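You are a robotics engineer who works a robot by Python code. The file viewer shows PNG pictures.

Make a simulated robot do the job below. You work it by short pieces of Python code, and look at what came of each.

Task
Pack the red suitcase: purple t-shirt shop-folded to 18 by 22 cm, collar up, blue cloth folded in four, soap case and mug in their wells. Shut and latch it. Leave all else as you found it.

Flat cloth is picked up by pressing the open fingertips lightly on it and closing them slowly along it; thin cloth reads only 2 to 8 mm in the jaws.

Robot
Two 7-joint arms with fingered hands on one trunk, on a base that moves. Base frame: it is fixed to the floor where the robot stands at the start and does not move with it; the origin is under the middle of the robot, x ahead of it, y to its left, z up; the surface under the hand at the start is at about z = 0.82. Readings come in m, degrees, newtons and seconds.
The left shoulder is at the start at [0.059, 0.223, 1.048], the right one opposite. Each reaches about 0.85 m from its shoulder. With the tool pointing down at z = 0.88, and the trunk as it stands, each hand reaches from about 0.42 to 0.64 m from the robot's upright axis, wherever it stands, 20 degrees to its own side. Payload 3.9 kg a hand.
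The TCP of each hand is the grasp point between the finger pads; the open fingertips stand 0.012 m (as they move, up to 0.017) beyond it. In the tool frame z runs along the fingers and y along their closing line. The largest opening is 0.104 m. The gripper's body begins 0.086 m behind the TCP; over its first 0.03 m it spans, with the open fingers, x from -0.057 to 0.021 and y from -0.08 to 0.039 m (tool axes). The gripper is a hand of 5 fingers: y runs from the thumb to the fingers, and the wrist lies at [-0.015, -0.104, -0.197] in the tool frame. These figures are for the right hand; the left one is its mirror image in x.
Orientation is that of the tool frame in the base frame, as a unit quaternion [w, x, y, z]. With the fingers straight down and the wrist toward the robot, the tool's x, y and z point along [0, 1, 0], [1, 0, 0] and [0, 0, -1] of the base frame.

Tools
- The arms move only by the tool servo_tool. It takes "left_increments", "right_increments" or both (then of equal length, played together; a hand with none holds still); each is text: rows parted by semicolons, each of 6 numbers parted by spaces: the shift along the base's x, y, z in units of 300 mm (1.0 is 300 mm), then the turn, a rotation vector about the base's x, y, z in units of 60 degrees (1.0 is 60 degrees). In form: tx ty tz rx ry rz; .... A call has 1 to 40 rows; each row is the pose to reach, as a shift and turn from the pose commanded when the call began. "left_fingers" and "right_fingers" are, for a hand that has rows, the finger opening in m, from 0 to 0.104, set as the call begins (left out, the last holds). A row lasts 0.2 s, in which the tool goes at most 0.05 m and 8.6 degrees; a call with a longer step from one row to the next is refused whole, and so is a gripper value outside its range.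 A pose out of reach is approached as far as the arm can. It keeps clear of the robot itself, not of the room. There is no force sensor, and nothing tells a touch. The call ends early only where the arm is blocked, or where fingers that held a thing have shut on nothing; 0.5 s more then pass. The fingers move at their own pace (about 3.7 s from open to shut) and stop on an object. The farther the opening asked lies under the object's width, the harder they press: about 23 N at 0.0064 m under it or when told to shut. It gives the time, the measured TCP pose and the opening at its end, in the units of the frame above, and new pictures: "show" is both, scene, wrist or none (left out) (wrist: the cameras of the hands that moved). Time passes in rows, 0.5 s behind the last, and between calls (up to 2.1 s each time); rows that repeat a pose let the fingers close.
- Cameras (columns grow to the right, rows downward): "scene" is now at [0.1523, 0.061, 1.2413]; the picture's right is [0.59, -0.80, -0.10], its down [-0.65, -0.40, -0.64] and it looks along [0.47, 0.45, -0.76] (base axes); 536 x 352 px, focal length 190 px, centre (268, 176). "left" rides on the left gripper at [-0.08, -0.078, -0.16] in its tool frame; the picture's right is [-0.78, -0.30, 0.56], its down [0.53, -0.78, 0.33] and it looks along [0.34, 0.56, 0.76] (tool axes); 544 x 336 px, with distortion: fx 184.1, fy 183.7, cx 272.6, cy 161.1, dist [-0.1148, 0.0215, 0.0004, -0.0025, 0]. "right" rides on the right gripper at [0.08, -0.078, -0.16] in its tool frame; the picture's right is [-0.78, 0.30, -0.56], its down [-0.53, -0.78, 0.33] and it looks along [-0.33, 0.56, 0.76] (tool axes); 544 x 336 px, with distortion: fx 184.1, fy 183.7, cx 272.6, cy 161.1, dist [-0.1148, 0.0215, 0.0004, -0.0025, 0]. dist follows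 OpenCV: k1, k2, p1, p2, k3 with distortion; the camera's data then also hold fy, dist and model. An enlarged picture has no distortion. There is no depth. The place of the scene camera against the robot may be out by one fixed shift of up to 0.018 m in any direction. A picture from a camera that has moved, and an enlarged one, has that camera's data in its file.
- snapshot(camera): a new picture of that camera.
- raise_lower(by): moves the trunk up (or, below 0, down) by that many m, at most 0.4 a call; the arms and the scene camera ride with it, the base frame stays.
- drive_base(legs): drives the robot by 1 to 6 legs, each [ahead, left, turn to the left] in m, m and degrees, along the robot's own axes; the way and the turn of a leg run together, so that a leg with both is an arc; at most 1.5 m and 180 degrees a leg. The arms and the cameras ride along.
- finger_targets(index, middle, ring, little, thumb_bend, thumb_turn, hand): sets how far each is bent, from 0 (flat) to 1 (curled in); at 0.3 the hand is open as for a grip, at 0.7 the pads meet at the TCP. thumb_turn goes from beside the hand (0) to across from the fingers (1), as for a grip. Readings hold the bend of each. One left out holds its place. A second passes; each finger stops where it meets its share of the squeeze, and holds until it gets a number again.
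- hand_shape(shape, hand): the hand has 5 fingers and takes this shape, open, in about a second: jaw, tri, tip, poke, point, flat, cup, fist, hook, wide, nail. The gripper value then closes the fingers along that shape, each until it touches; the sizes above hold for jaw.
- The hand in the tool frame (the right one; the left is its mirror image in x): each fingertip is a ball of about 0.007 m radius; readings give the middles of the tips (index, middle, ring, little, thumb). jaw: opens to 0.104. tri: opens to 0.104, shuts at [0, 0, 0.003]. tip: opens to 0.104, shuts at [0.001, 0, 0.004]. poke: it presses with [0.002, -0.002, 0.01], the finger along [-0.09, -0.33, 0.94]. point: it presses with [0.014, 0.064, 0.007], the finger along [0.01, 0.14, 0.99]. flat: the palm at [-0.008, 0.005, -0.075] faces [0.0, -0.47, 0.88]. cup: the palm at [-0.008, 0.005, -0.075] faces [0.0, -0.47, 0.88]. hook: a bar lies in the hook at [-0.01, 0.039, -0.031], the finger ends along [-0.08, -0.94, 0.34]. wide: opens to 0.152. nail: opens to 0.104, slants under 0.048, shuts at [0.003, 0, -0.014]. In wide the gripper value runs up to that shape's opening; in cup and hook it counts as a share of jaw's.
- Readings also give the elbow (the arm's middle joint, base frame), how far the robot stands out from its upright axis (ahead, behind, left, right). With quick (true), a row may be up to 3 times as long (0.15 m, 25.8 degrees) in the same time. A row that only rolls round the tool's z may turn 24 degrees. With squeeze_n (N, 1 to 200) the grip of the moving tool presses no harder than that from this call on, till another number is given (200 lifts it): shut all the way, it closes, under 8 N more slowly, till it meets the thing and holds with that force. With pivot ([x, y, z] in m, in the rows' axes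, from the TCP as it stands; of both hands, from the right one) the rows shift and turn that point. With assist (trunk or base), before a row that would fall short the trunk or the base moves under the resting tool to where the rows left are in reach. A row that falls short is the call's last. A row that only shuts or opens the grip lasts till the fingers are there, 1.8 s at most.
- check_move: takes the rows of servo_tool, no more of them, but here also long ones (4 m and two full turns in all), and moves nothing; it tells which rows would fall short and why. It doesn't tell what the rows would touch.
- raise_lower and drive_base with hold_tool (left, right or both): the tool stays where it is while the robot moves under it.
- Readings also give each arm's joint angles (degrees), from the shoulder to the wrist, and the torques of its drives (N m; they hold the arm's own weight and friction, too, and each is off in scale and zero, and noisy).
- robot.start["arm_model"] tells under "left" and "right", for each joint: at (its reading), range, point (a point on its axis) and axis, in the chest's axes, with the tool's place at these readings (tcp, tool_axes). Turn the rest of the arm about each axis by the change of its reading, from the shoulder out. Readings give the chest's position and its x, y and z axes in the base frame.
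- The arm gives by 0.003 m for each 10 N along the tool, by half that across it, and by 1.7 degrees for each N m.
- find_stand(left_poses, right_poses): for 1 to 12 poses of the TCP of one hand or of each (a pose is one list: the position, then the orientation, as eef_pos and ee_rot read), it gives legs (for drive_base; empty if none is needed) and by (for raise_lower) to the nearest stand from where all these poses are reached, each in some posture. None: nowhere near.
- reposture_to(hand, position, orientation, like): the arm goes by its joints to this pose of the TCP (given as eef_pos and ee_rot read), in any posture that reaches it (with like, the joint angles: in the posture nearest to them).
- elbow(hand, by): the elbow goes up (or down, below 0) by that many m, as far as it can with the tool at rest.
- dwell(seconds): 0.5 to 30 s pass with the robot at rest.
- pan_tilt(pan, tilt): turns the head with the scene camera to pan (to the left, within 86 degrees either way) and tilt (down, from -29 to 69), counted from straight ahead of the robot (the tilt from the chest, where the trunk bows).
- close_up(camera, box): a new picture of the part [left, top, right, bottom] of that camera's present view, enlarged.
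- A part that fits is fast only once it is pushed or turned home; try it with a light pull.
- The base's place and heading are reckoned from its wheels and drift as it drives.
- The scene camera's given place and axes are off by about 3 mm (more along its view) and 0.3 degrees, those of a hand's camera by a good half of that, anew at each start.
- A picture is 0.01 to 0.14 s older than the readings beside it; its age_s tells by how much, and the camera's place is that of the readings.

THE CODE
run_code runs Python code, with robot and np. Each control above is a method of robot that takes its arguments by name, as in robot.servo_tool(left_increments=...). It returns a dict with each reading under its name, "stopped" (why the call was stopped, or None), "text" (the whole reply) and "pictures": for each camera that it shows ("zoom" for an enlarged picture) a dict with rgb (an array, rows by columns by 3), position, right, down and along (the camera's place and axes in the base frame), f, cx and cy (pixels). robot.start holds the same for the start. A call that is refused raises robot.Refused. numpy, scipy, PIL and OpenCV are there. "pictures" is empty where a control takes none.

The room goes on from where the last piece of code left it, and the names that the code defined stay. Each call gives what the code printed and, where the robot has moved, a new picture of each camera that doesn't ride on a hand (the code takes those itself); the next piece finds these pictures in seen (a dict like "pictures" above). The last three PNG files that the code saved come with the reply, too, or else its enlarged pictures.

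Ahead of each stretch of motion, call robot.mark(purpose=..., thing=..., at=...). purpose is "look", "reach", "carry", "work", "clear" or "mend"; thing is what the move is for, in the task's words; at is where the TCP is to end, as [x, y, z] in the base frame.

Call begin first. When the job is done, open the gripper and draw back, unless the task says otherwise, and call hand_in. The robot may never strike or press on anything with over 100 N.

Request:
begin()

```text
The code runs in /workdir/runs/start0.
time: 0.0
left_eef_pos: [0.4273, 0.4561, 1.0311]
left_ee_rot: [0.0, 0.707, 0.707, -0.001]
left_width: 0.1037
left_shape: jaw
left_bend: [0.3, 0.3, 0.3, 0.3, 0.3, 0.97]
left_fingertips: [[-0.0064, 0.0583, 0.0033], [0.0118, 0.0593, 0.004], [0.0279, 0.0596, 0.0002], [0.0425, 0.0576, -0.0196], [0.0008, -0.0588, 0.0021]]
left_joint angles: [57.3, 81.9, -6.5, 108.0, 83.6, -96.4, 18.8]
left_joint torques: [8.33, 12.86, 5.09, -0.65, -0.02, 0.82, -0.12]
left_elbow: [0.108, 0.547, 1.03]
right_eef_pos: [0.4375, 0.0017, 1.0301]
right_ee_rot: [0.0, 0.708, 0.707, -0.001]
right_width: 0.1037
right_shape: jaw
right_bend: [0.3, 0.3, 0.3, 0.3, 0.3, 0.97]
right_fingertips: [[0.0064, 0.0575, 0.0035], [-0.0106, 0.0592, 0.0037], [-0.0281, 0.0587, 0.0002], [-0.0433, 0.0572, -0.0187], [0.0003, -0.0592, 0.0021]]
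right_joint angles: [126.0, 19.9, -82.3, 111.6, -98.0, 97.4, -89.3]
right_joint torques: [14.92, 0.44, 5.06, -2.93, -0.95, -0.07, -0.2]
right_elbow: [0.34, -0.316, 1.19]
trunk travel left (down, up): [-0.173, 0.219]
robot x, y, heading: [0.0038, 0.0052, 0.1]
stands out: [0.51, 0.42, 0.62, 0.37]
chest position: [0.0206, 0.002, 1.0544]
chest axes: [[0.9853, -0.0004, -0.1711], [0.0001, 1.0, -0.0019], [0.1711, 0.0019, 0.9853]]
head pan, tilt: [37.0, 41.7]
at 0 s; pictures: scene
```

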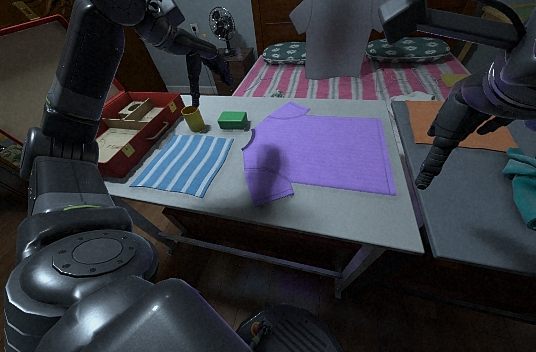

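```python
from PIL import Image
import json
s=robot.start
print(s.keys())
for k,v in s.items():
    if k not in ('pictures','text'): print(k, v)
p=s['pictures']['scene']
print({k:v for k,v in p.items() if k!='rgb'})
def save(p,name,sc=1):
    im=Image.fromarray(np.asarray(p['rgb']).astype('uint8'))
    if sc!=1: im=im.resize((int(im.width*sc),int(im.height*sc)),Image.LANCZOS)
    im.save(name)
L=robot.snapshot(camera='left')['pictures']['left']
R=robot.snapshot(camera='right')['pictures']['right']
save(L,'l.png',2);save(R,'r.png',2);save(p,'s.png',2.5)
print({k:v for k,v in L.items() if k!='rgb'})
```

```text
dict_keys(['stopped', 'text', 'time', 'left_eef_pos', 'left_ee_rot', 'left_width', 'left_shape', 'left_bend', 'left_fingertips', 'left_joint angles', 'left_joint torques', 'left_elbow', 'right_eef_pos', 'right_ee_rot', 'right_width', 'right_shape', 'right_bend', 'right_fingertips', 'right_joint angles', 'right_joint torques', 'right_elbow', 'trunk travel left (down, up)', 'robot x, y, heading', 'stands out', 'chest position', 'chest axes', 'head pan, tilt', 'pictures', 'arm_model'])
stopped None
time 0.0
left_eef_pos [0.4273, 0.4561, 1.0311]
left_ee_rot [0.0, 0.707, 0.707, -0.001]
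left_width 0.1037
left_shape jaw
left_bend [0.3, 0.3, 0.3, 0.3, 0.3, 0.97]
left_fingertips [[-0.0064, 0.0583, 0.0033], [0.0118, 0.0593, 0.004], [0.0279, 0.0596, 0.0002], [0.0425, 0.0576, -0.0196], [0.0008, -0.0588, 0.0021]]
left_joint angles [57.3, 81.9, -6.5, 108.0, 83.6, -96.4, 18.8]
left_joint torques [8.33, 12.86, 5.09, -0.65, -0.02, 0.82, -0.12]
left_elbow [0.108, 0.547, 1.03]
right_eef_pos [0.4375, 0.0017, 1.0301]
right_ee_rot [0.0, 0.708, 0.707, -0.001]
right_width 0.1037
right_shape jaw
right_bend [0.3, 0.3, 0.3, 0.3, 0.3, 0.97]
right_fingertips [[0.0064, 0.0575, 0.0035], [-0.0106, 0.0592, 0.0037], [-0.0281, 0.0587, 0.0002], [-0.0433, 0.0572, -0.0187], [0.0003, -0.0592, 0.0021]]
right_joint angles [126.0, 19.9, -82.3, 111.6, -98.0, 97.4, -89.3]
right_joint torques [14.92, 0.44, 5.06, -2.93, -0.95, -0.07, -0.2]
right_elbow [0.34, -0.316, 1.19]
trunk travel left (down, up) [-0.173, 0.219]
robot x, y, heading [0.0038, 0.0052, 0.1]
stands out [0.51, 0.42, 0.62, 0.37]
chest position [0.0206, 0.002, 1.0544]
chest axes [[0.9853, -0.0004, -0.1711], [0.0001, 1.0, -0.0019], [0.1711, 0.0019, 0.9853]]
head pan, tilt [37.0, 41.7]
arm_model {'left': {'at': [57.29, 81.86, -6.45, 107.96, 83.56, -96.4, 18.8], 'range': [[-66.0, 170.0], [-23.0, 147.0], [-147.0, 147.0], [2.0, 144.0], [-164.0, 164.0], [-115.0, 115.0], [-172.0, 172.0]], 'point': [[0.0386, 0.1515, 0.0007], [0.0385, 0.221, 0.0009], [0.0502, 0.3183, -0.0064], [0.0901, 0.545, -0.008], [0.1506, 0.5326, 0.0691], [0.2663, 0.4665, 0.2258], [0.3064, 0.4666, 0.1882]], 'axis': [[0.0003, -1.0, -0.0019], [0.5393, -0.0014, 0.8421], [-0.1189, -0.9901, 0.0745], [0.7678, -0.1392, -0.6254], [-0.5623, 0.3217, -0.7618], [-0.2193, -0.9463, -0.2377], [-0.7297, -0.0027, 0.6838]], 'slides': [False, False, False, False, False, False, False],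 'tcp': [0.4029, 0.4521, 0.0493], 'tool_axes': [[-0.0011, 1.0, 0.0028], [0.9852, 0.0006, 0.1712], [0.1712, 0.0029, -0.9852]]}, 'right': {'at': [125.97, 19.86, -82.31, 111.62, -98.02, 97.41, -89.35], 'range': [[-66.0, 170.0], [-23.0, 147.0], [-147.0, 147.0], [2.0, 144.0], [-164.0, 164.0], [-115.0, 115.0], [-172.0, 172.0]], 'point': [[0.0387, -0.1556, 0.0002], [0.0387, -0.2251, 0.0], [0.1134, -0.2586, 0.0543], [0.2917, -0.318, 0.1873], [0.2976, -0.2215, 0.2078], [0.2769, -0.0177, 0.2248], [0.317, -0.0176, 0.1872]], 'axis': [[0.0003, -1.0, -0.0019], [0.5883, 0.0017, -0.8086], [0.7606, -0.3405, 0.5527], [-0.6198, -0.1276, 0.7743], [-0.1007, 0.9915, 0.0828], [-0.6842, -0.0086, -0.7293], [0.7293, 0.0011, -0.6842]], 'slides': [False, False, False, False, False, False, False], 'tcp': [0.4134, -0.0023, 0.0484], 'tool_axes': [[0.0011, 1.0, 0.0028], [0.9853, -0.0016, 0.1707], [0.1707, 0.0026, -0.9853]]}}
{'position': array([0.1523, 0.061 , 1.2413]), 'right': array([ 0.5925, -0.7992, -0.1014]), 'down': array([-0.6512, -0.401 , -0.6443]), 'along': array([ 0.4743,  0.4477, -0.758 ]), 'f': 190.1, 'cx': 268.0, 'cy': 176.0, 'age_s': 0.051}
{'position': array([0.3507, 0.3754, 1.1912]), 'right': array([-0.297 , -0.7763, -0.5561]), 'down': array([-0.7769,  0.535 , -0.332 ]), 'along': array([ 0.5552,  0.3334, -0.762 ]), 'f': 184.1, 'cx': 272.6, 'cy': 161.1, 'fy': 183.7, 'dist': array([-0.1148,  0.0215,  0.0004, -0.0025,  0.    ]), 'model': 'radial', 'age_s': 0.047}
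at 0 s; pictures: l.png, r.png, s.png
```

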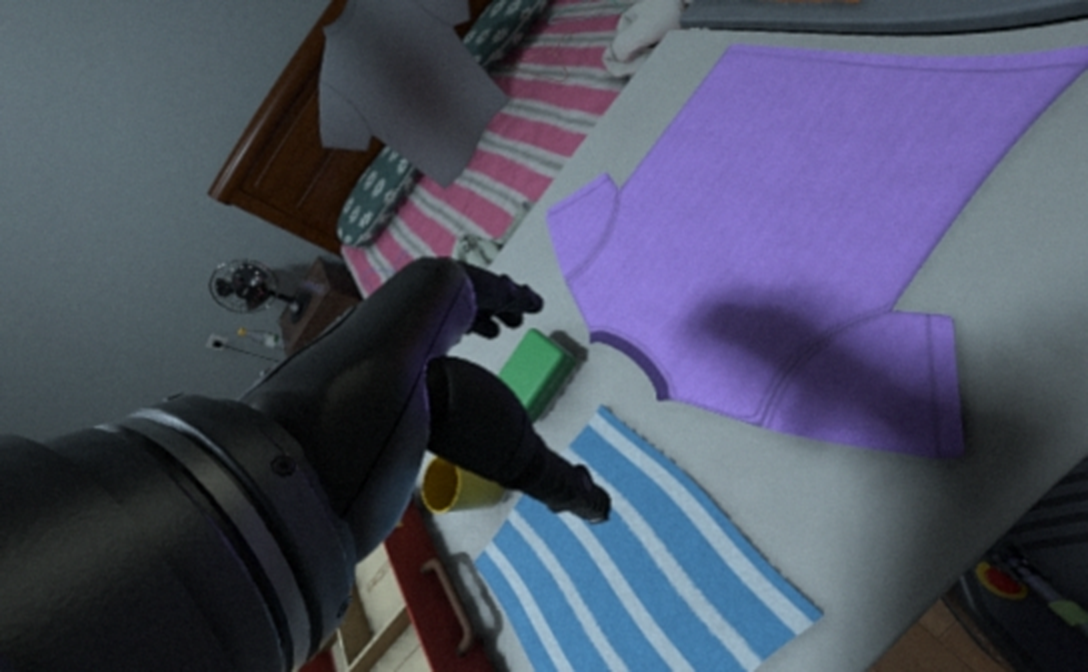

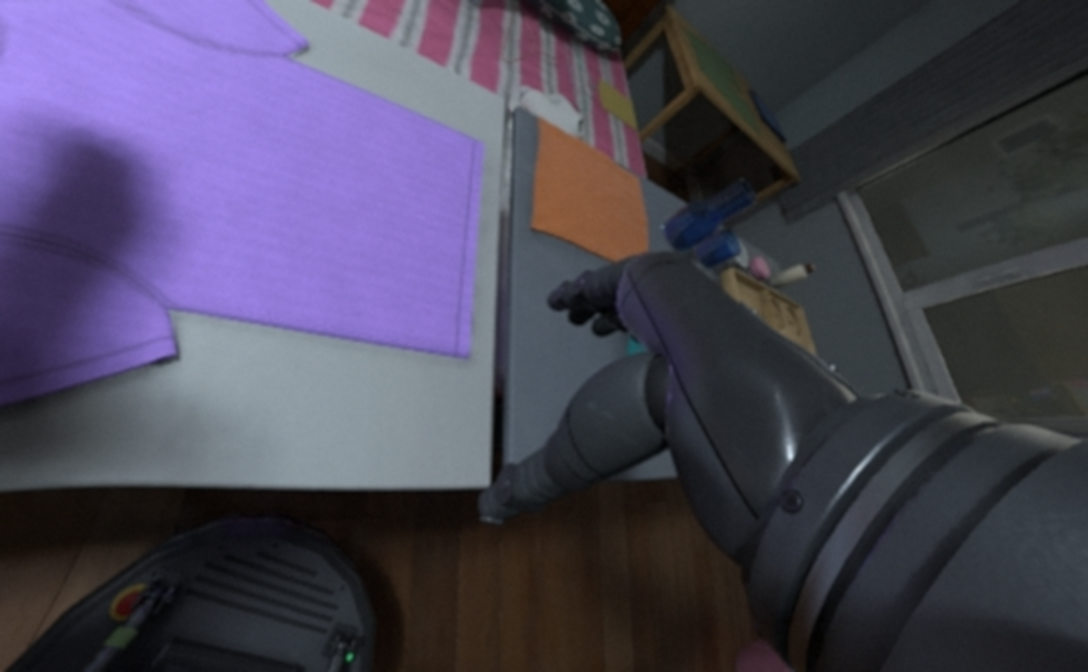

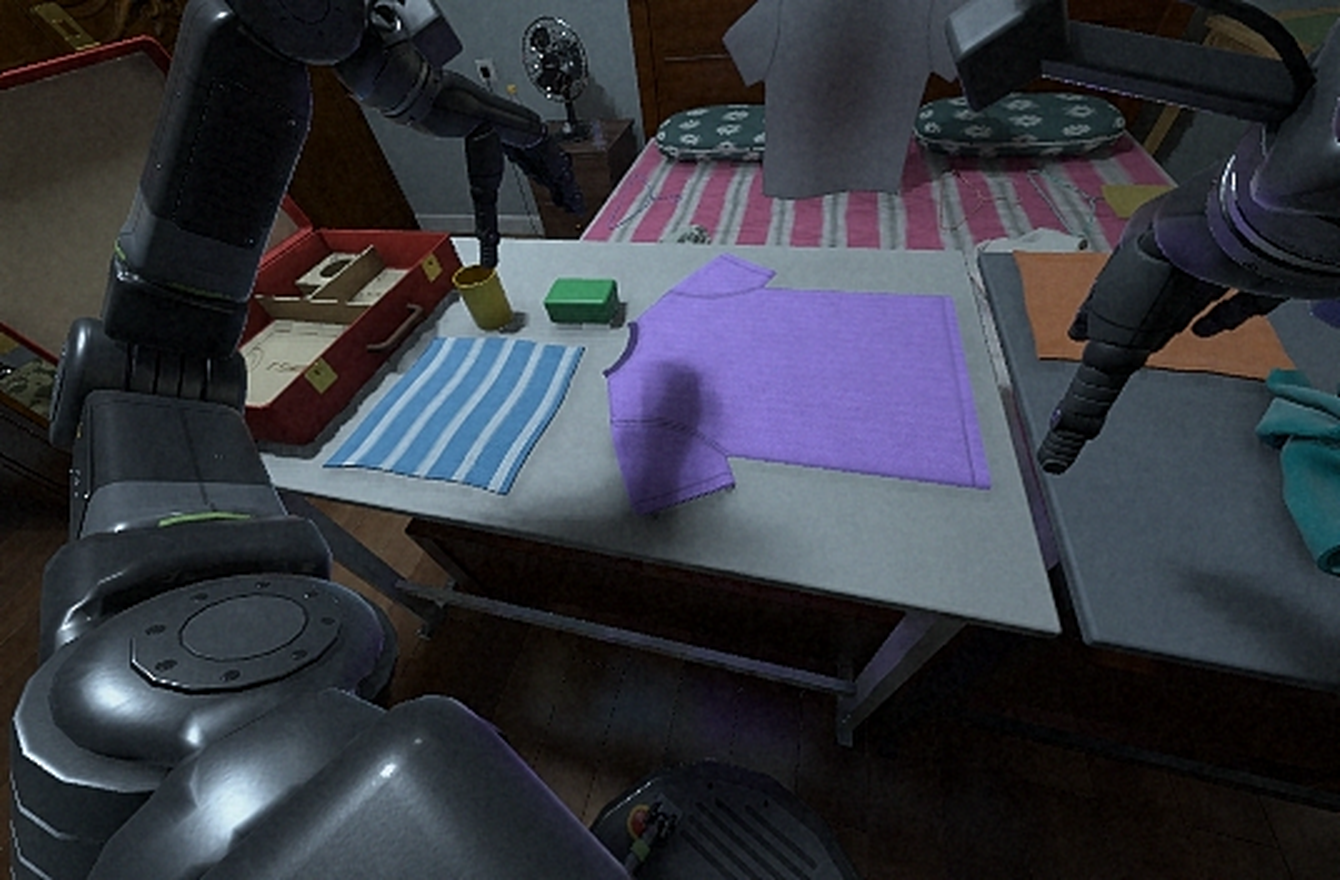

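```python
import cv2
from scipy.spatial.transform import Rotation as Rot
def ray(p,u,v):
    if 'dist' in p and p.get('dist') is not None:
        K=np.array([[p['f'],0,p['cx']],[0,p.get('fy',p['f']),p['cy']],[0,0,1]])
        q=cv2.undistortPointsIter(np.array([[[u,v]]],float),K,np.array(p['dist'],float),None,None,(cv2.TERM_CRITERIA_COUNT|cv2.TERM_CRITERIA_EPS,100,1e-9))[0,0]
    else:
        q=[(u-p['cx'])/p['f'],(v-p['cy'])/p.get('fy',p['f'])]
    d=np.array(p['along'])+q[0]*np.array(p['right'])+q[1]*np.array(p['down'])
    return np.array(p['position']),d/np.linalg.norm(d)
def bp(p,u,v,z=0.82):
    o,d=ray(p,u,v); return o+d*(z-o[2])/d[2]
def proj(p,X):
    X=np.atleast_2d(X)-np.array(p['position'])
    x=X@np.array(p['right']);y=X@np.array(p['down']);z=X@np.array(p['along'])
    a=x/z;b=y/z
    if 'dist' in p and p.get('dist') is not None:
        k1,k2,p1,p2,k3=p['dist'];r2=a*a+b*b;f=1+k1*r2+k2*r2*r2+k3*r2**3
        a,b=a*f+2*p1*a*b+p2*(r2+2*a*a), b*f+p1*(r2+2*b*b)+2*p2*a*b
    return np.stack([p['cx']+p['f']*a,p['cy']+p.get('fy',p['f'])*b],-1)
def tri(*obs):
    A=np.zeros((3,3));b=np.zeros(3)
    rs=[ray(*o) for o in obs]
    for o,d in rs:
        M=np.eye(3)-np.outer(d,d);A+=M;b+=M@o
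    X=np.linalg.solve(A,b)
    return X,[float(np.linalg.norm(np.cross(X-o,d))) for o,d in rs]
def zoom(cam,box,name=None,sc=1):
    z=robot.close_up(camera=cam,box=list(box))['pictures']['zoom']
    if name: save(z,name,sc)
    return z
np.set_printoptions(precision=4,suppress=True)
z1=zoom('scene',[230,90,410,215],'z1.png')
z2=zoom('scene',[80,80,200,190],'z2.png')
z3=zoom('scene',[120,95,265,205],'z3.png')
print(z1['rgb'].shape,{k:v for k,v in z1.items() if k!='rgb'})
```

```text
(352, 536, 3) {'position': array([0.1523, 0.061 , 1.2413]), 'right': array([ 0.5925, -0.7992, -0.1014]), 'down': array([-0.6512, -0.401 , -0.6443]), 'along': array([ 0.4743,  0.4477, -0.758 ]), 'f': 535.3, 'cx': 121.6, 'cy': 242.2, 'age_s': 0.051}
at 0 s; pictures: z1.png, z2.png, z3.png
```

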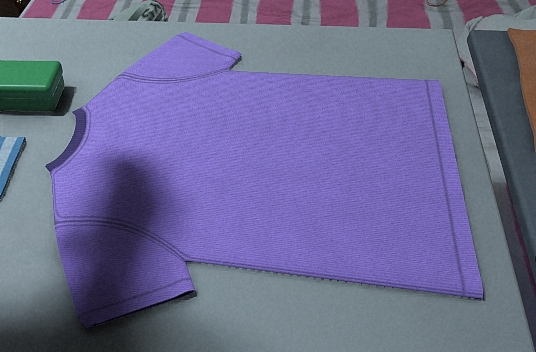

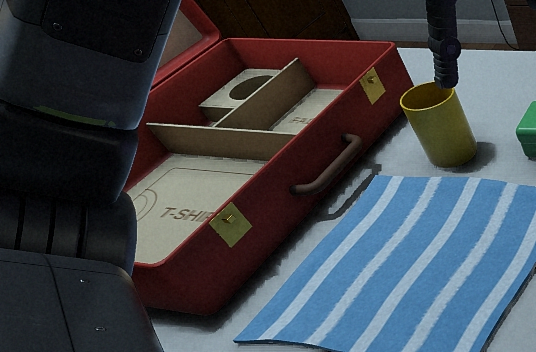

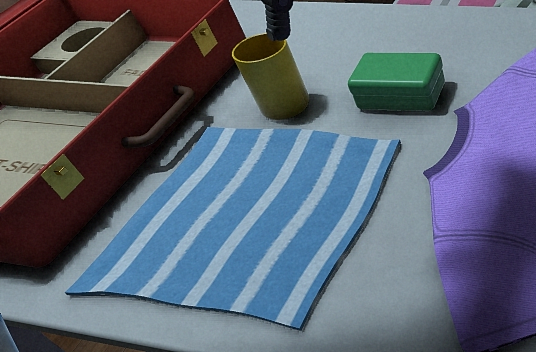

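```python
S0=robot.start['pictures']['scene']
def ortho(p,x0,x1,y0,y1,z=0.82,res=0.001,name=None,grid=0.05):
    xs=np.arange(x1,x0,-res);ys=np.arange(y1,y0,-res)
    X,Y=np.meshgrid(xs,ys,indexing='ij')
    P=np.stack([X,Y,np.full_like(X,z)],-1).reshape(-1,3)
    uv=proj(p,P).reshape(X.shape+(2,)).astype(np.float32)
    front=((P-p['position'])@p['along']).reshape(X.shape)>0.02
    if 'dist' in p:
        D=P-p['position'];r=np.hypot(D@p['right'],D@p['down'])/np.maximum(D@p['along'],1e-6)
        front&=(r.reshape(X.shape)<2.3)
    im=cv2.remap(np.asarray(p['rgb']).astype('uint8'),uv[...,0]-0.5*0,uv[...,1]-0.5*0,cv2.INTER_CUBIC)
    im[~front]=0
    im=np.ascontiguousarray(im)
    if grid:
        ov=im.copy()
        for x in np.arange(np.ceil(x0/grid)*grid,x1,grid):
            r=int(round((x1-x)/res));cv2.line(ov,(0,r),(im.shape[1],r),(255,255,0),1)
        for y in np.arange(np.ceil(y0/grid)*grid,y1,grid):
            c=int(round((y1-y)/res));cv2.line(ov,(c,0),(c,im.shape[0]),(255,255,0),1)
        im=cv2.addWeighted(im,0.75,ov,0.25,0)
        for x in np.arange(np.ceil(x0/grid)*grid,x1,grid):
            r=int(round((x1-x)/res));cv2.putText(im,'%.2f'%x,(2,r-2),0,0.4,(255,255,0),1)
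        for y in np.arange(np.ceil(y0/grid)*grid,y1,grid):
            c=int(round((y1-y)/res));cv2.putText(im,'%.2f'%y,(c+2,12),0,0.4,(255,255,0),1)
    if name: Image.fromarray(im).save(name)
    return im
ortho(S0,0.0,1.1,-0.2,1.2,name='o.png',grid=0.1)
# triangulate
print(tri((z1,484,299),(R,470/2,357/2)))
print(tri((z1,439,80),(R,485/2,141/2),(L,731/2,44/2)))
print(tri((z1,196,295),(R,179/2,357/2),(L,955/2,316/2)))
print(tri((z1,241,57),(R,309/2,47/2),(L,610/2,173/2)))
print(tri((z1,86,329),(L,965/2,457/2)))
print(tri((z1,46,166),(L,661/2,400/2)))
print(tri((z3,302,329),(L,824/2,615/2)))
print(tri((z3,400,141),(L,603/2,405/2)))
```

```text
(array([ 0.5285, -0.0053,  0.8256]), [0.003244478787398156, 0.003244478787398146])
(array([0.8314, 0.121 , 0.8278]), [0.0032930780327812266, 0.0047145580942139125, 0.003220134199923978])
(array([0.3975, 0.2061, 0.8254]), [0.002665396566683978, 0.0027040520157237077, 0.000810323821922828])
(array([0.7707, 0.3608, 0.8255]), [0.0038044461098973585, 0.0037123594781092147, 0.002381324918625291])
(array([0.3111, 0.2703, 0.8298]), [0.00047645402694705246, 0.00047645402694702796])
(array([0.4535, 0.4458, 0.8351]), [0.00010910802666314115, 0.00010910802666305624])
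(array([0.2538, 0.4085, 0.8307]), [0.0002279840645026321, 0.0002279840645025752])
(array([0.478 , 0.5027, 0.836 ]), [0.0001674148919426741, 0.00016741489194259477])
at 0 s; pictures: o.png
```

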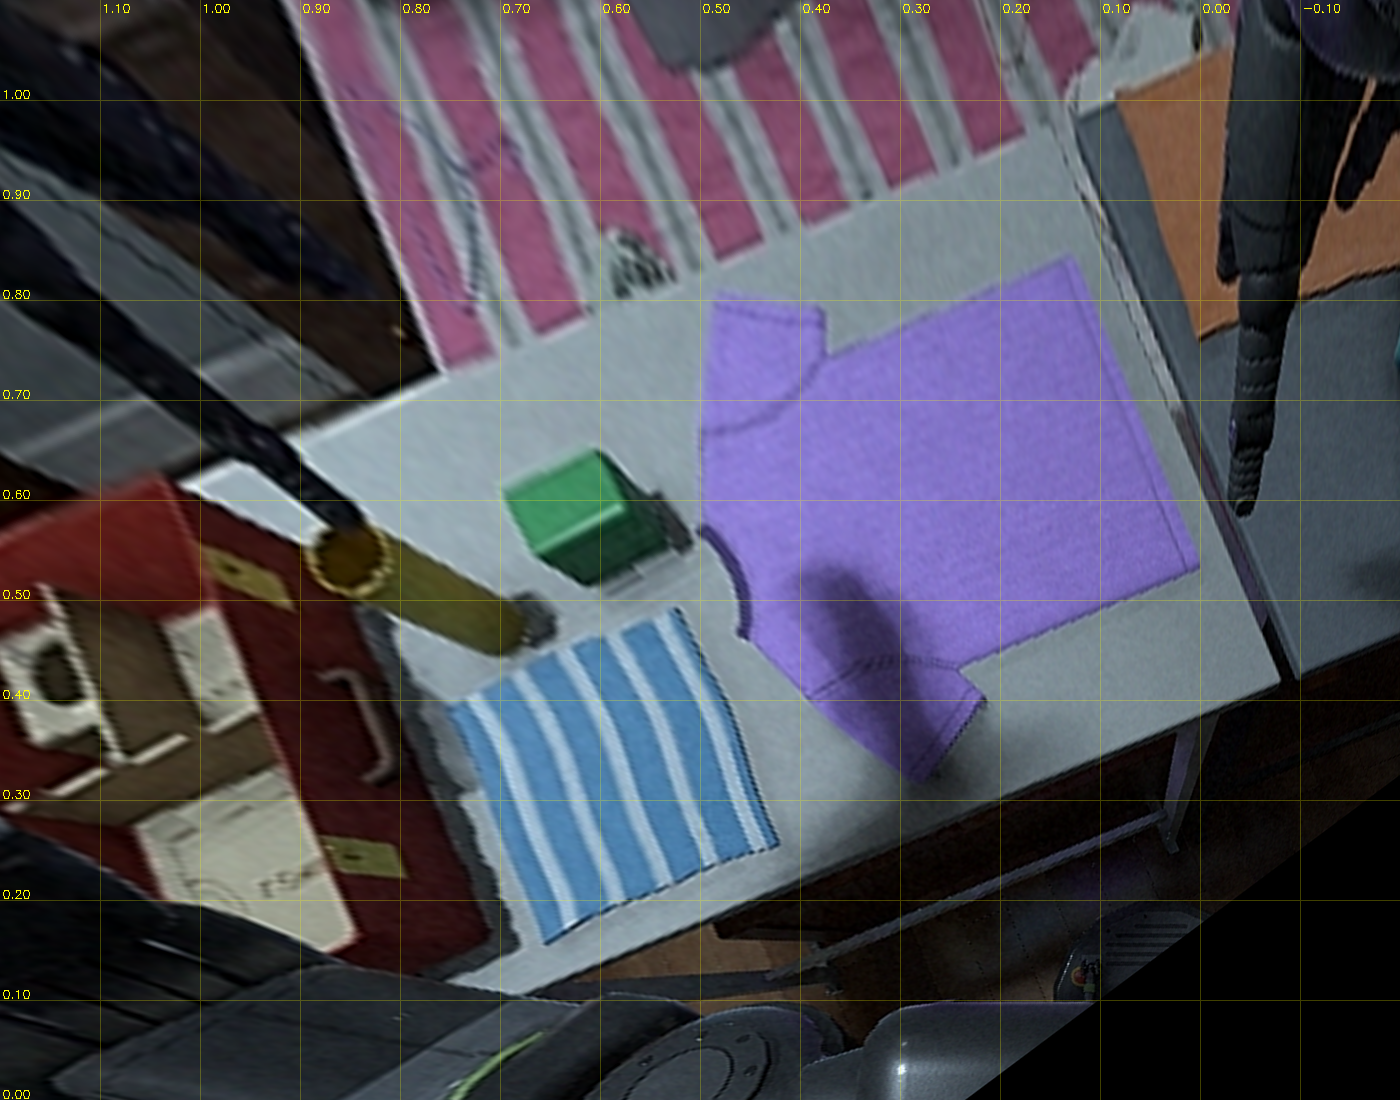

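```python
ortho(L,0.1,1.0,-0.15,0.95,z=0.822,name='ol.png',grid=0.1)
ortho(R,0.1,1.0,-0.15,0.95,z=0.822,name='or.png',grid=0.1)
ortho(S0,0.1,1.0,-0.15,0.95,z=0.822,name='os.png',grid=0.1)
```

```text
at 0 s; pictures: ol.png, or.png, os.png
```

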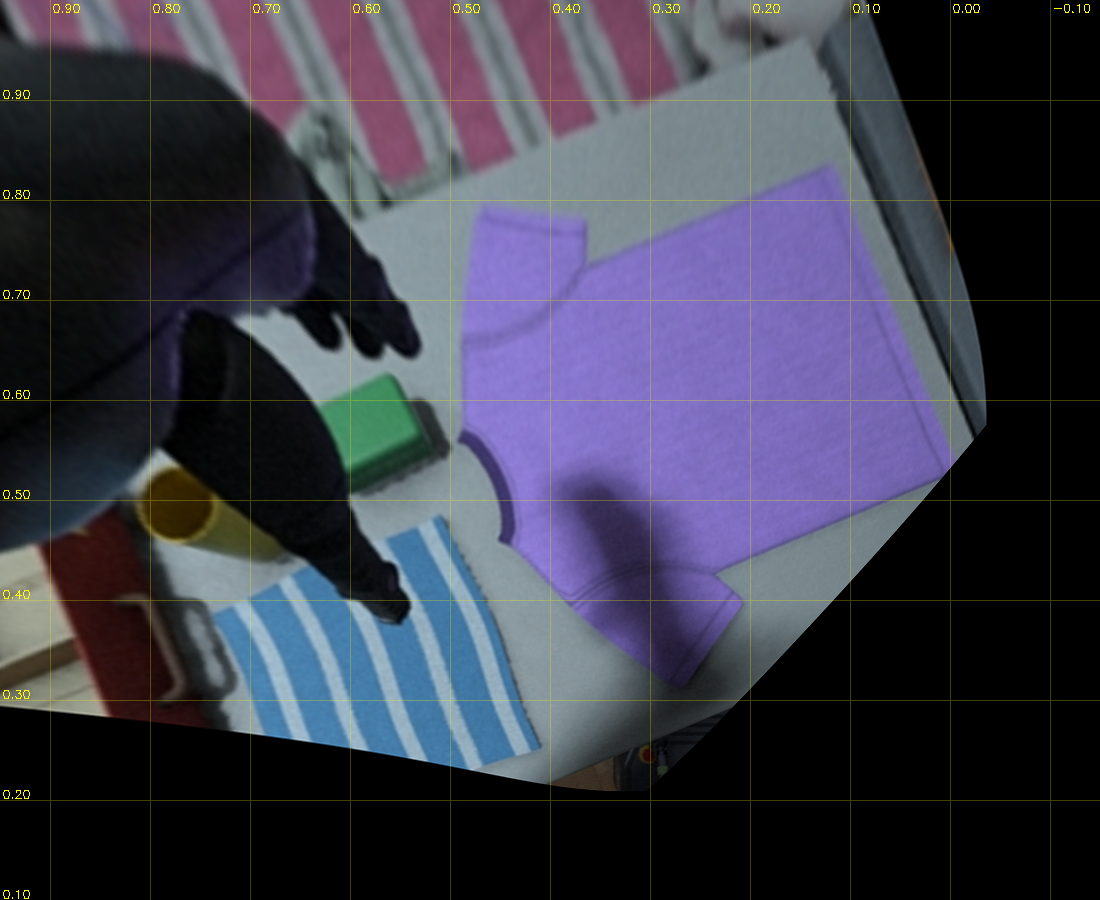

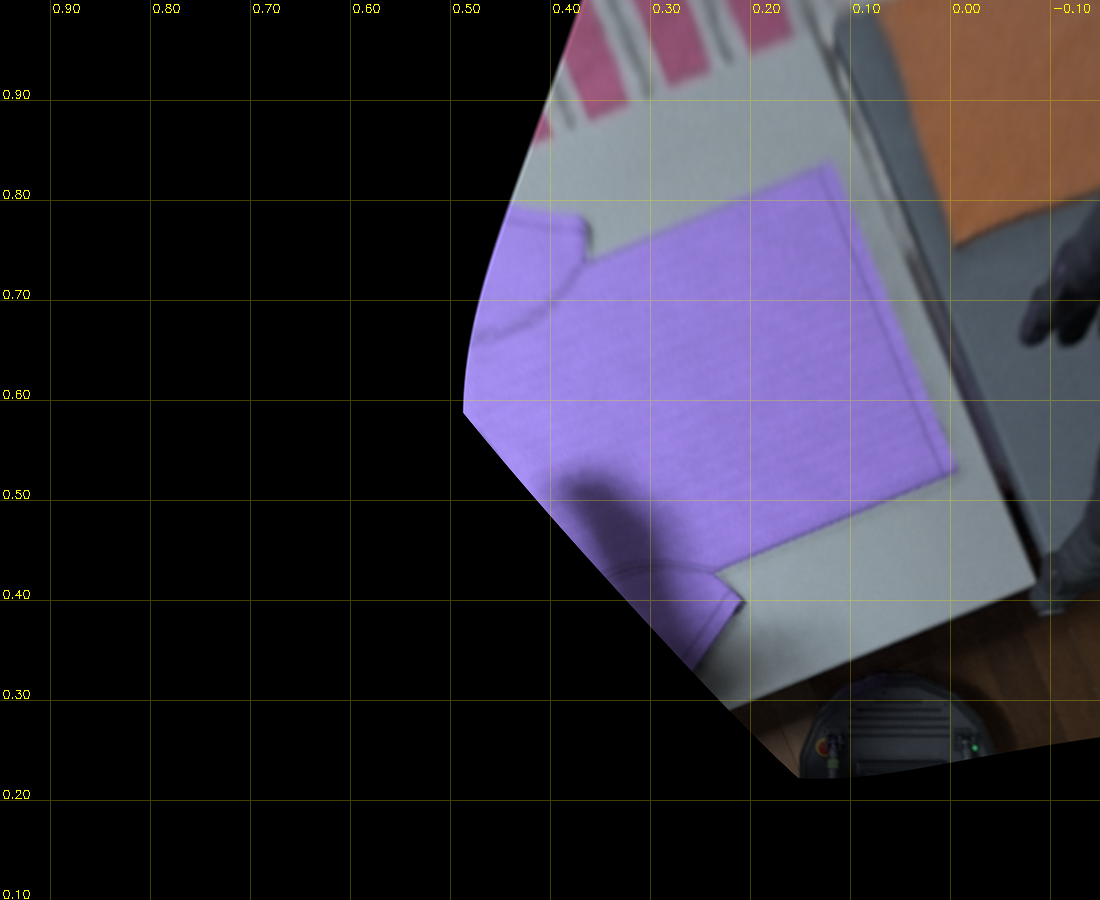

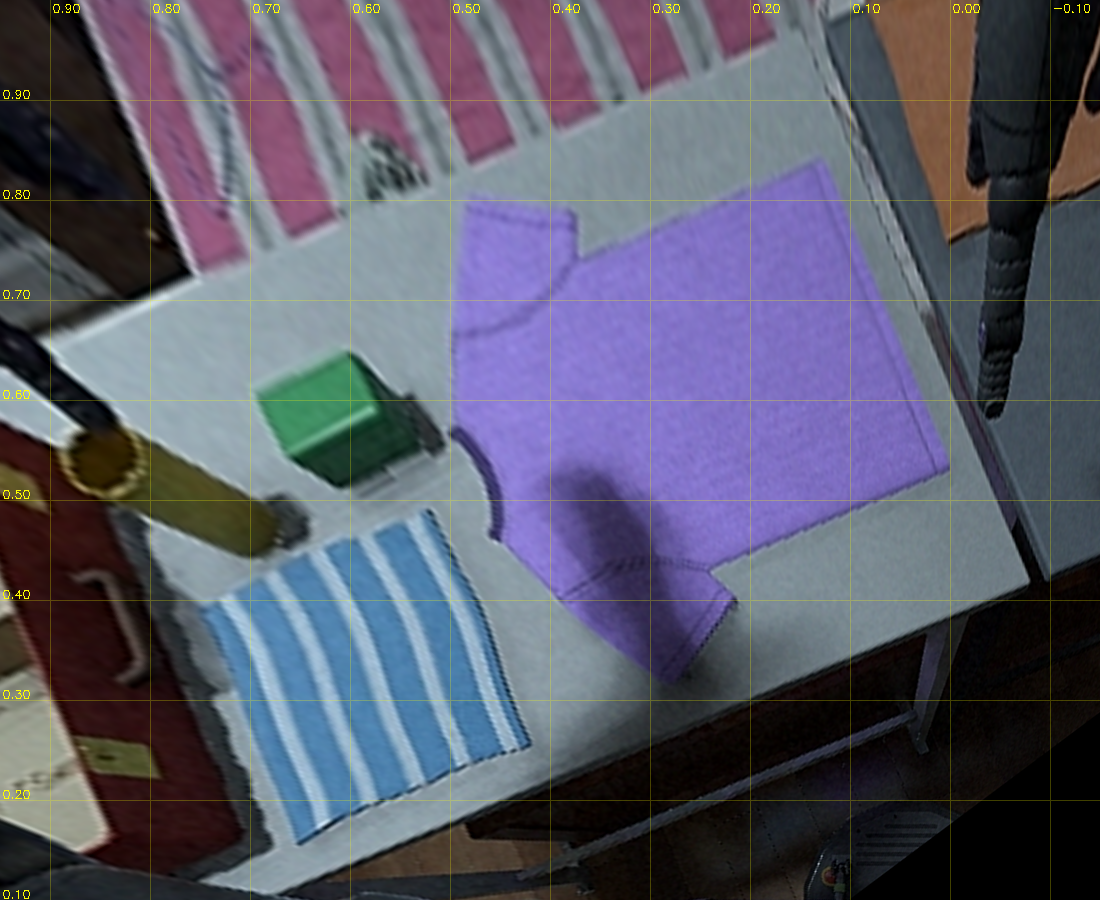

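```python
za=zoom('scene',[0,0,100,66],'z1.png',2)
zb=zoom('scene',[225,110,315,170],'z2.png',2)
zc=zoom('scene',[230,155,320,215],'z3.png',2)
```

```text
at 0 s; pictures: z1.png, z2.png, z3.png
```

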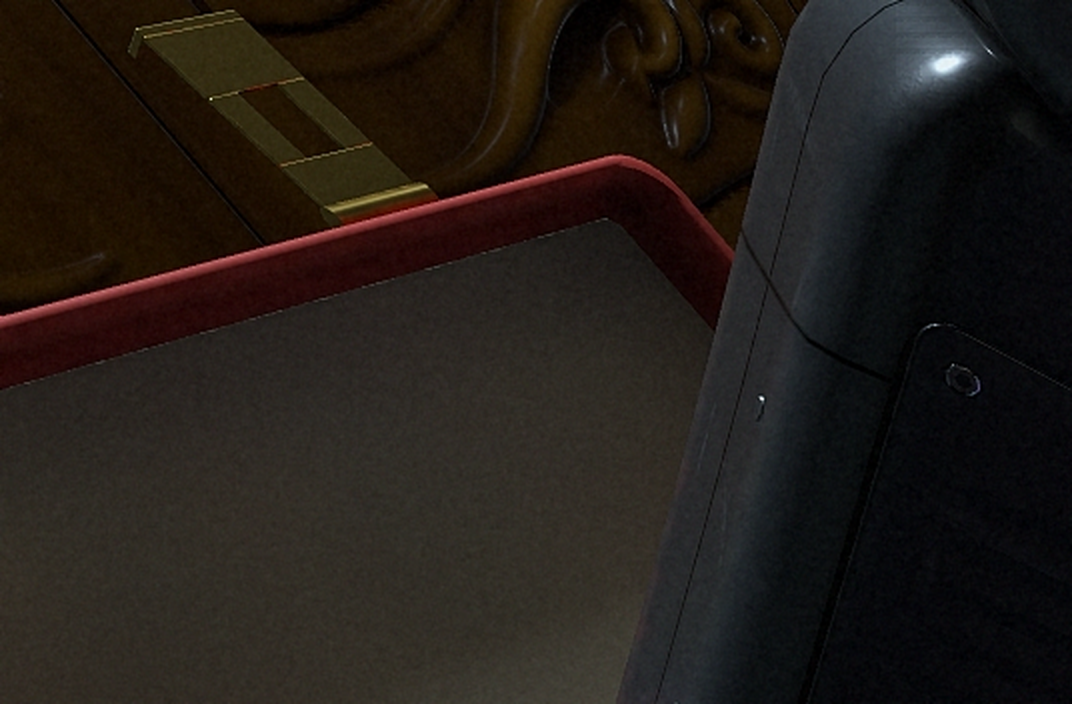

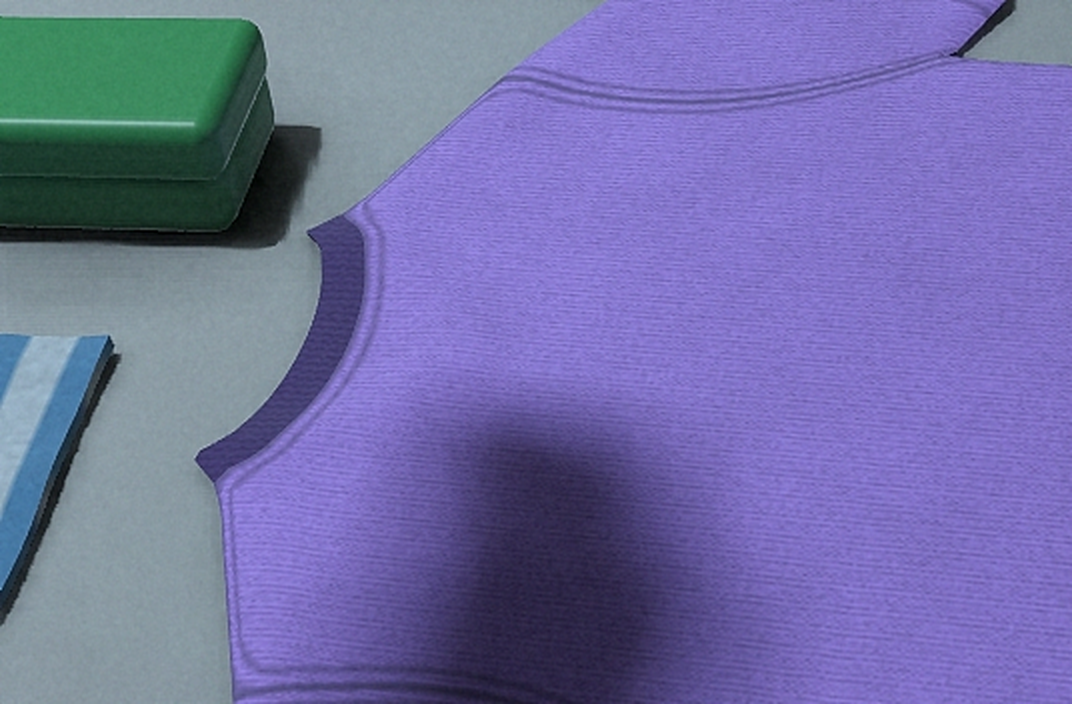

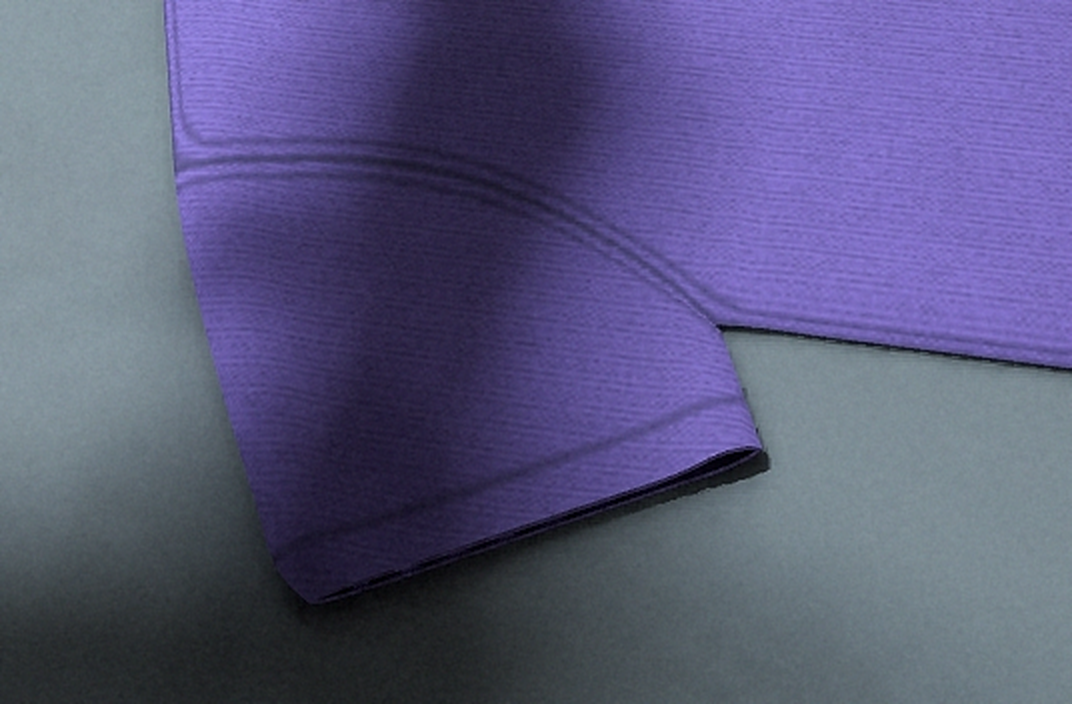

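```python
zd=zoom('scene',[95,85,185,145],'z1.png',2)
ze=zoom('scene',[85,120,175,180],'z2.png',2)
zf=zoom('left',[270,140,390,230],'z3.png',2)
```

```text
at 0 s; pictures: z1.png, z2.png, z3.png
```

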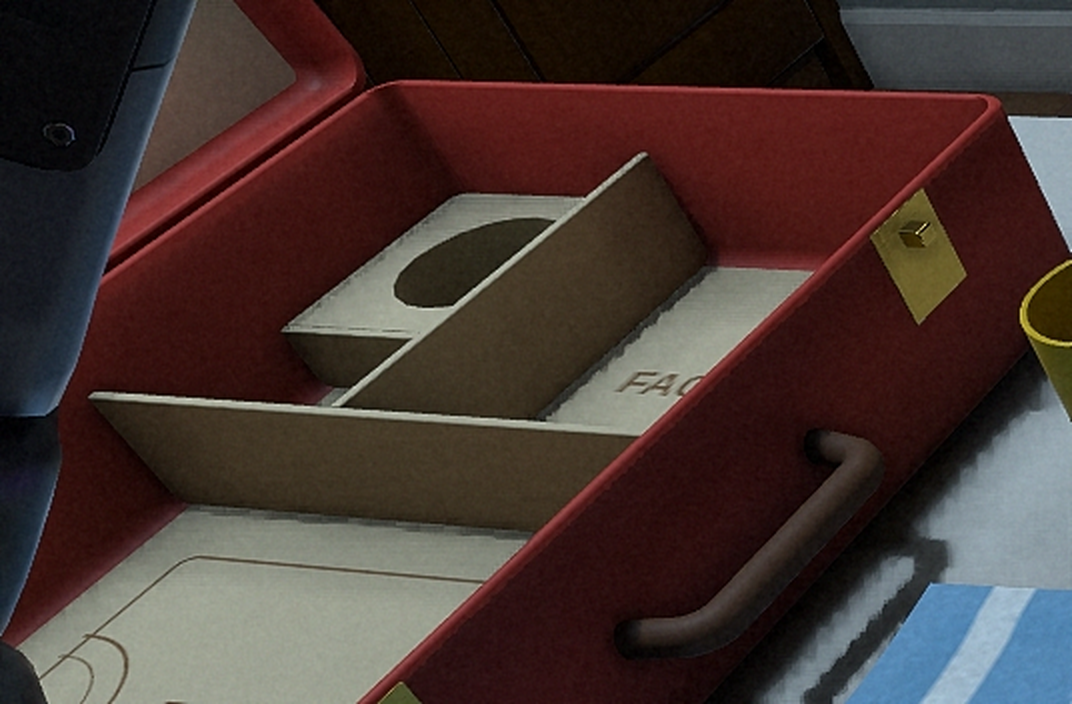

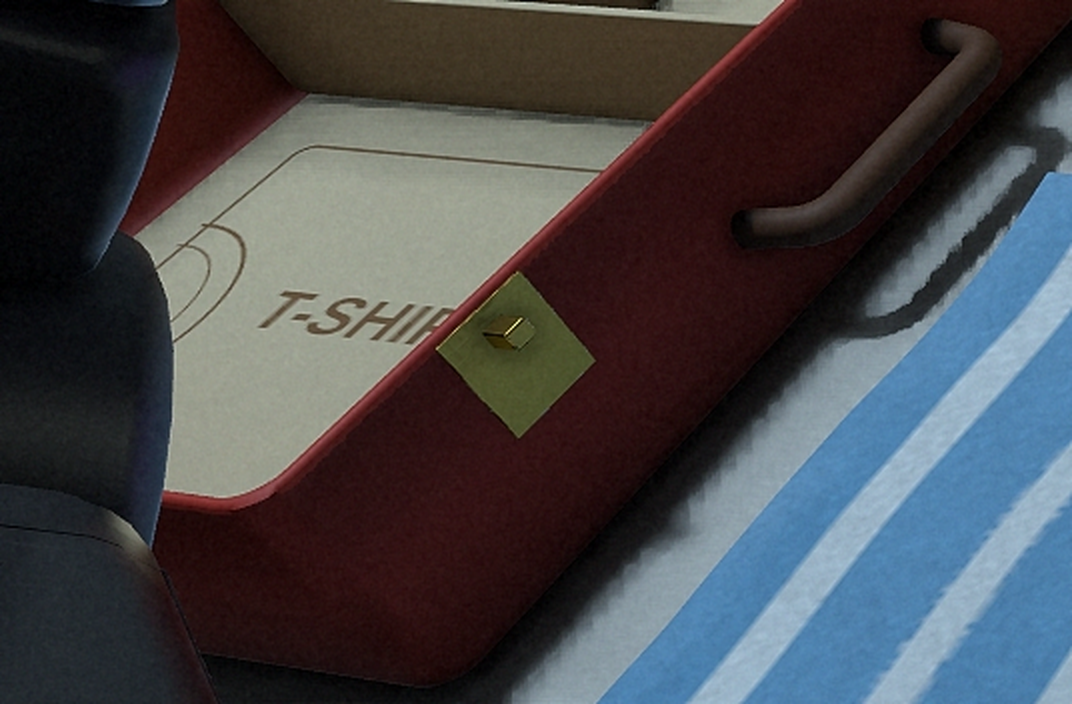

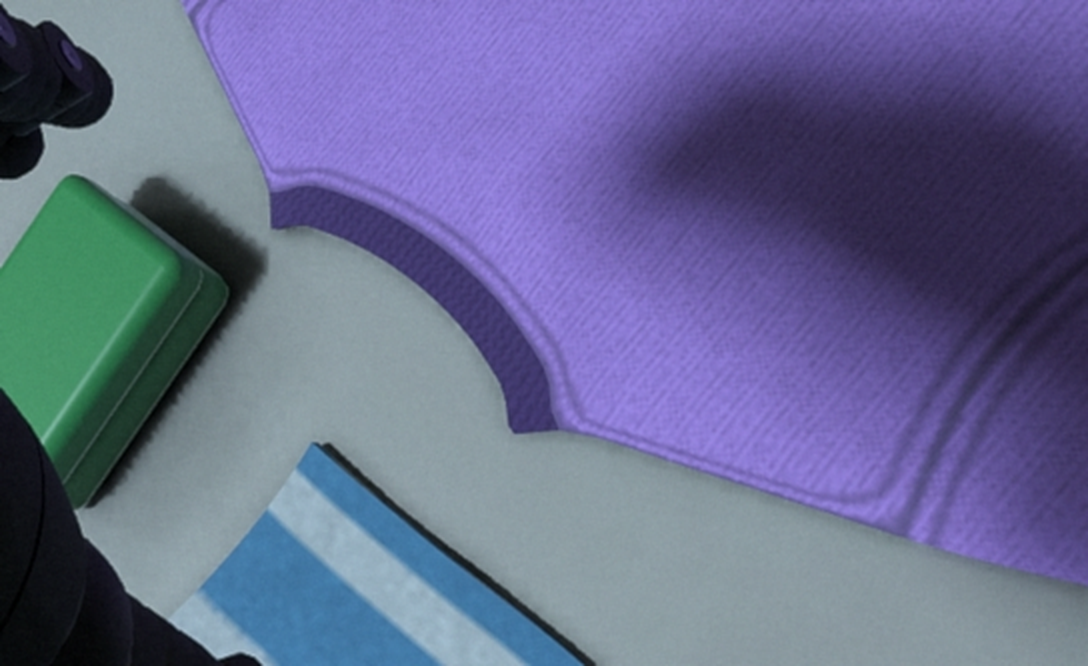

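```python
zt=zoom('scene',[140,200,420,352],None)
im=(np.clip((zt['rgb']/255.)**0.5,0,1)*255).astype('uint8');Image.fromarray(im).resize((1072,int(im.shape[0]*2)),Image.LANCZOS).save('z1.png')
# calibrate scene-camera shift by aligning top views
def gray(im): return cv2.cvtColor(im,cv2.COLOR_RGB2GRAY).astype(np.float32)
def purple(im):
    im=im.astype(np.float32); return (im[...,2]-im[...,1])/(im.sum(-1)+10)
def match(A,B,c,h=30,s=20):
    r,cc=c
    t=A[r-h:r+h,cc-h:cc+h];w=B[r-h-s:r+h+s,cc-h-s:cc+h+s]
    m=cv2.matchTemplate(w,t,cv2.TM_CCOEFF_NORMED);_,mx,_,l=cv2.minMaxLoc(m)
    return l[1]-s,l[0]-s,round(mx,2)
zL=zoom('left',[250,0,544,240]);zR=zoom('right',[0,0,280,200])
args=(0.1,1.0,-0.15,0.95)
oL=purple(ortho(zL,*args,z=0.822,grid=0));oR=purple(ortho(zR,*args,z=0.822,grid=0));oS=purple(ortho(z1,*args,z=0.822,grid=0))
for n,c in dict(hemfar=(168,832),hemnear=(471,952),slnear=(600,740),slfar=(222,585),tipfar=(208,482),tipnear=(684,683),col1=(540,503),col2=(437,462)).items():
    print(n,'L->R',match(oL,oR,c),'L->S',match(oL,oS,c),'R->S',match(oR,oS,c))
```

```text
hemfar L->R (-4, 0, 0.99) L->S (-5, -7, 0.99) R->S (-1, -7, 0.99)
hemnear L->R (1, 1, 0.99) L->S (-1, -6, 0.98) R->S (-2, -7, 0.99)
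slnear L->R (-1, 0, 0.99) L->S (-3, -6, 0.9) R->S (-2, -7, 0.91)
slfar L->R (-4, 1, 0.99) L->S (-7, -6, 0.99) R->S (-3, -7, 0.99)
tipfar L->R (0, 20, 0.78) L->S (-8, -8, 0.99) R->S (-17, -20, 0.46)
tipnear L->R (-13, 7, 0.94) L->S (-3, -6, 0.96) R->S (11, -12, 0.88)
col1 L->R (-20, 20, 0.8) L->S (-4, -8, 0.99) R->S (20, -20, 0.49)
col2 L->R (-2, -1, 0.99) L->S (-4, -8, 0.99) R->S (-2, -7, 0.99)
at 0 s; pictures: z1.png
```

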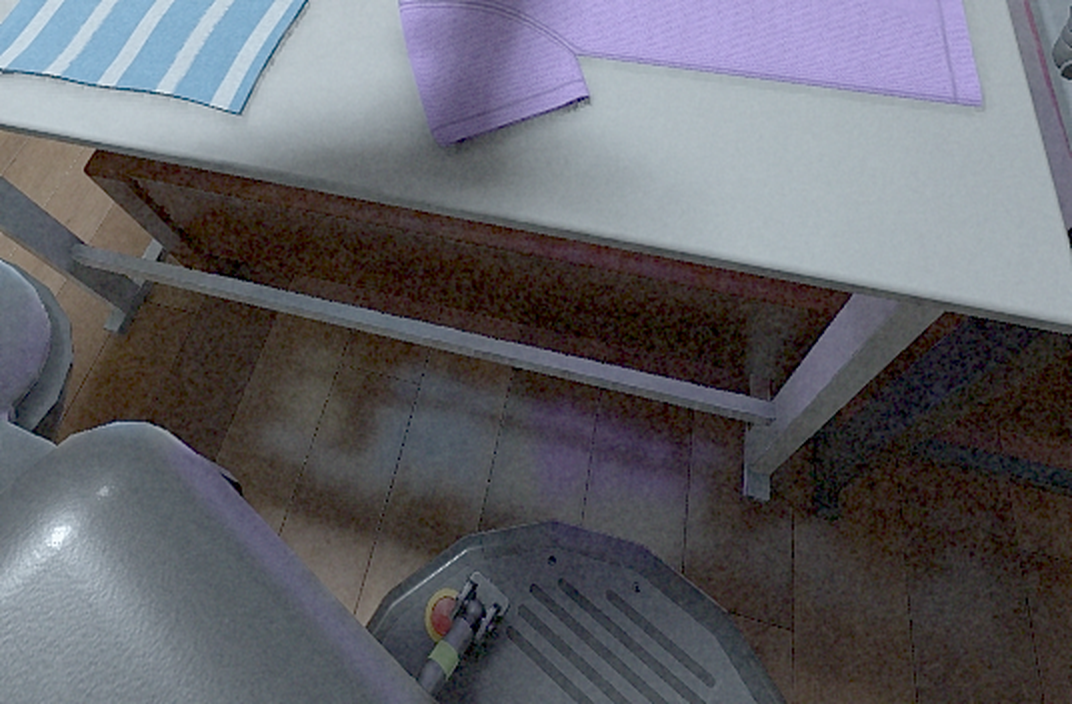

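```python
SH=np.array([0.0,-0.0062,-0.002])  # scene camera shift (robot axes)
def fix(p,heading=0.0):
    q=dict(p); q['position']=np.array(p['position'])+Rot.from_euler('z',heading,degrees=True).apply(SH); return q
TH=np.radians(22.0)
U=np.array([np.cos(TH),np.sin(TH),0]);V=np.array([-np.sin(TH),np.cos(TH),0]);Z=np.array([0,0,1.])
def T(P): P=np.asarray(P); return np.stack([P@U,P@V,P@Z],-1)
def W(u,v,z): return u*U+v*V+z*Z
def orthoT(p,u0,u1,v0,v1,z=0.822,res=0.001,name=None,grid=0.05,gamma=1):
    q=dict(p)
    for k in ('position','right','down','along'): q[k]=T(p[k])
    if gamma!=1: q['rgb']=(np.clip(np.asarray(p['rgb'])/255.,0,1)**gamma*255).astype('uint8')
    return ortho(q,u0,u1,v0,v1,z,res,name,grid)
ztf=fix(zt)
print('foot R',T(bp(ztf,757/2,498/2,0.0)),'foot L',T(bp(ztf,115/2,330/2,0.0)))
for h in (0.1,0.15,0.2,0.25,0.3): print(h,'bar',T(bp(ztf,770/2,412/2,h)),T(bp(ztf,80/2,255/2,h)),'base',bp(ztf,650/2,545/2,h),bp(ztf,730/2,615/2,h))
z1f=fix(z1)
pts=dict(hemN=(484,299),hemF=(439,80),pitN=(186,261),pitF=(230,70),cufN=(196,293),cufF=(241,57),tipN=(86,329),tipF=(186,32),shN=(55,222),shF=(120,75),colN=(46,166),colF=(73,112))
for k,v in pts.items(): print(k,T(bp(z1f,*v,0.823)))
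orthoT(z1f,0.3,1.0,-0.3,0.4,z=0.823,name='o.png',res=0.0007)
orthoT(fix(S0),0.25,1.0,-0.3,1.1,z=0.82,name='o2.png',res=0.001)
```

```text
foot R [ 0.3816 -0.2092  0.    ] foot L [0.3762 0.8627 0.    ]
0.1 bar [ 0.471  -0.2071  0.1   ] [0.4577 0.9311 0.1   ] base [0.285  0.0441 0.1   ] [ 0.2797 -0.0653  0.1   ]
0.15 bar [ 0.4574 -0.1983  0.15  ] [0.4447 0.89   0.15  ] base [0.2792 0.0445 0.15  ] [ 0.2741 -0.0601  0.15  ]
0.2 bar [ 0.4439 -0.1895  0.2   ] [0.4317 0.8489 0.2   ] base [0.2733 0.045  0.2   ] [ 0.2685 -0.0548  0.2   ]
0.25 bar [ 0.4303 -0.1807  0.25  ] [0.4187 0.8077 0.25  ] base [0.2675 0.0455 0.25  ] [ 0.263  -0.0495  0.25  ]
0.3 bar [ 0.4167 -0.1719  0.3   ] [0.4057 0.7666 0.3   ] base [0.2617 0.046  0.3   ] [ 0.2574 -0.0443  0.3   ]
hemN [ 0.4858 -0.2054  0.823 ]
hemF [ 0.8195 -0.2033  0.823 ]
pitN [0.4826 0.0552 0.823 ]
pitF [0.8181 0.0546 0.823 ]
cufN [0.4469 0.0394 0.823 ]
cufF [0.8515 0.0437 0.823 ]
tipN [0.3897 0.1303 0.823 ]
tipF [0.9132 0.132  0.823 ]
shN [0.5109 0.2028 0.823 ]
shF [0.7918 0.2034 0.823 ]
colN [0.5956 0.2438 0.823 ]
colF [0.7019 0.244  0.823 ]
at 0 s; pictures: o.png, o2.png
```

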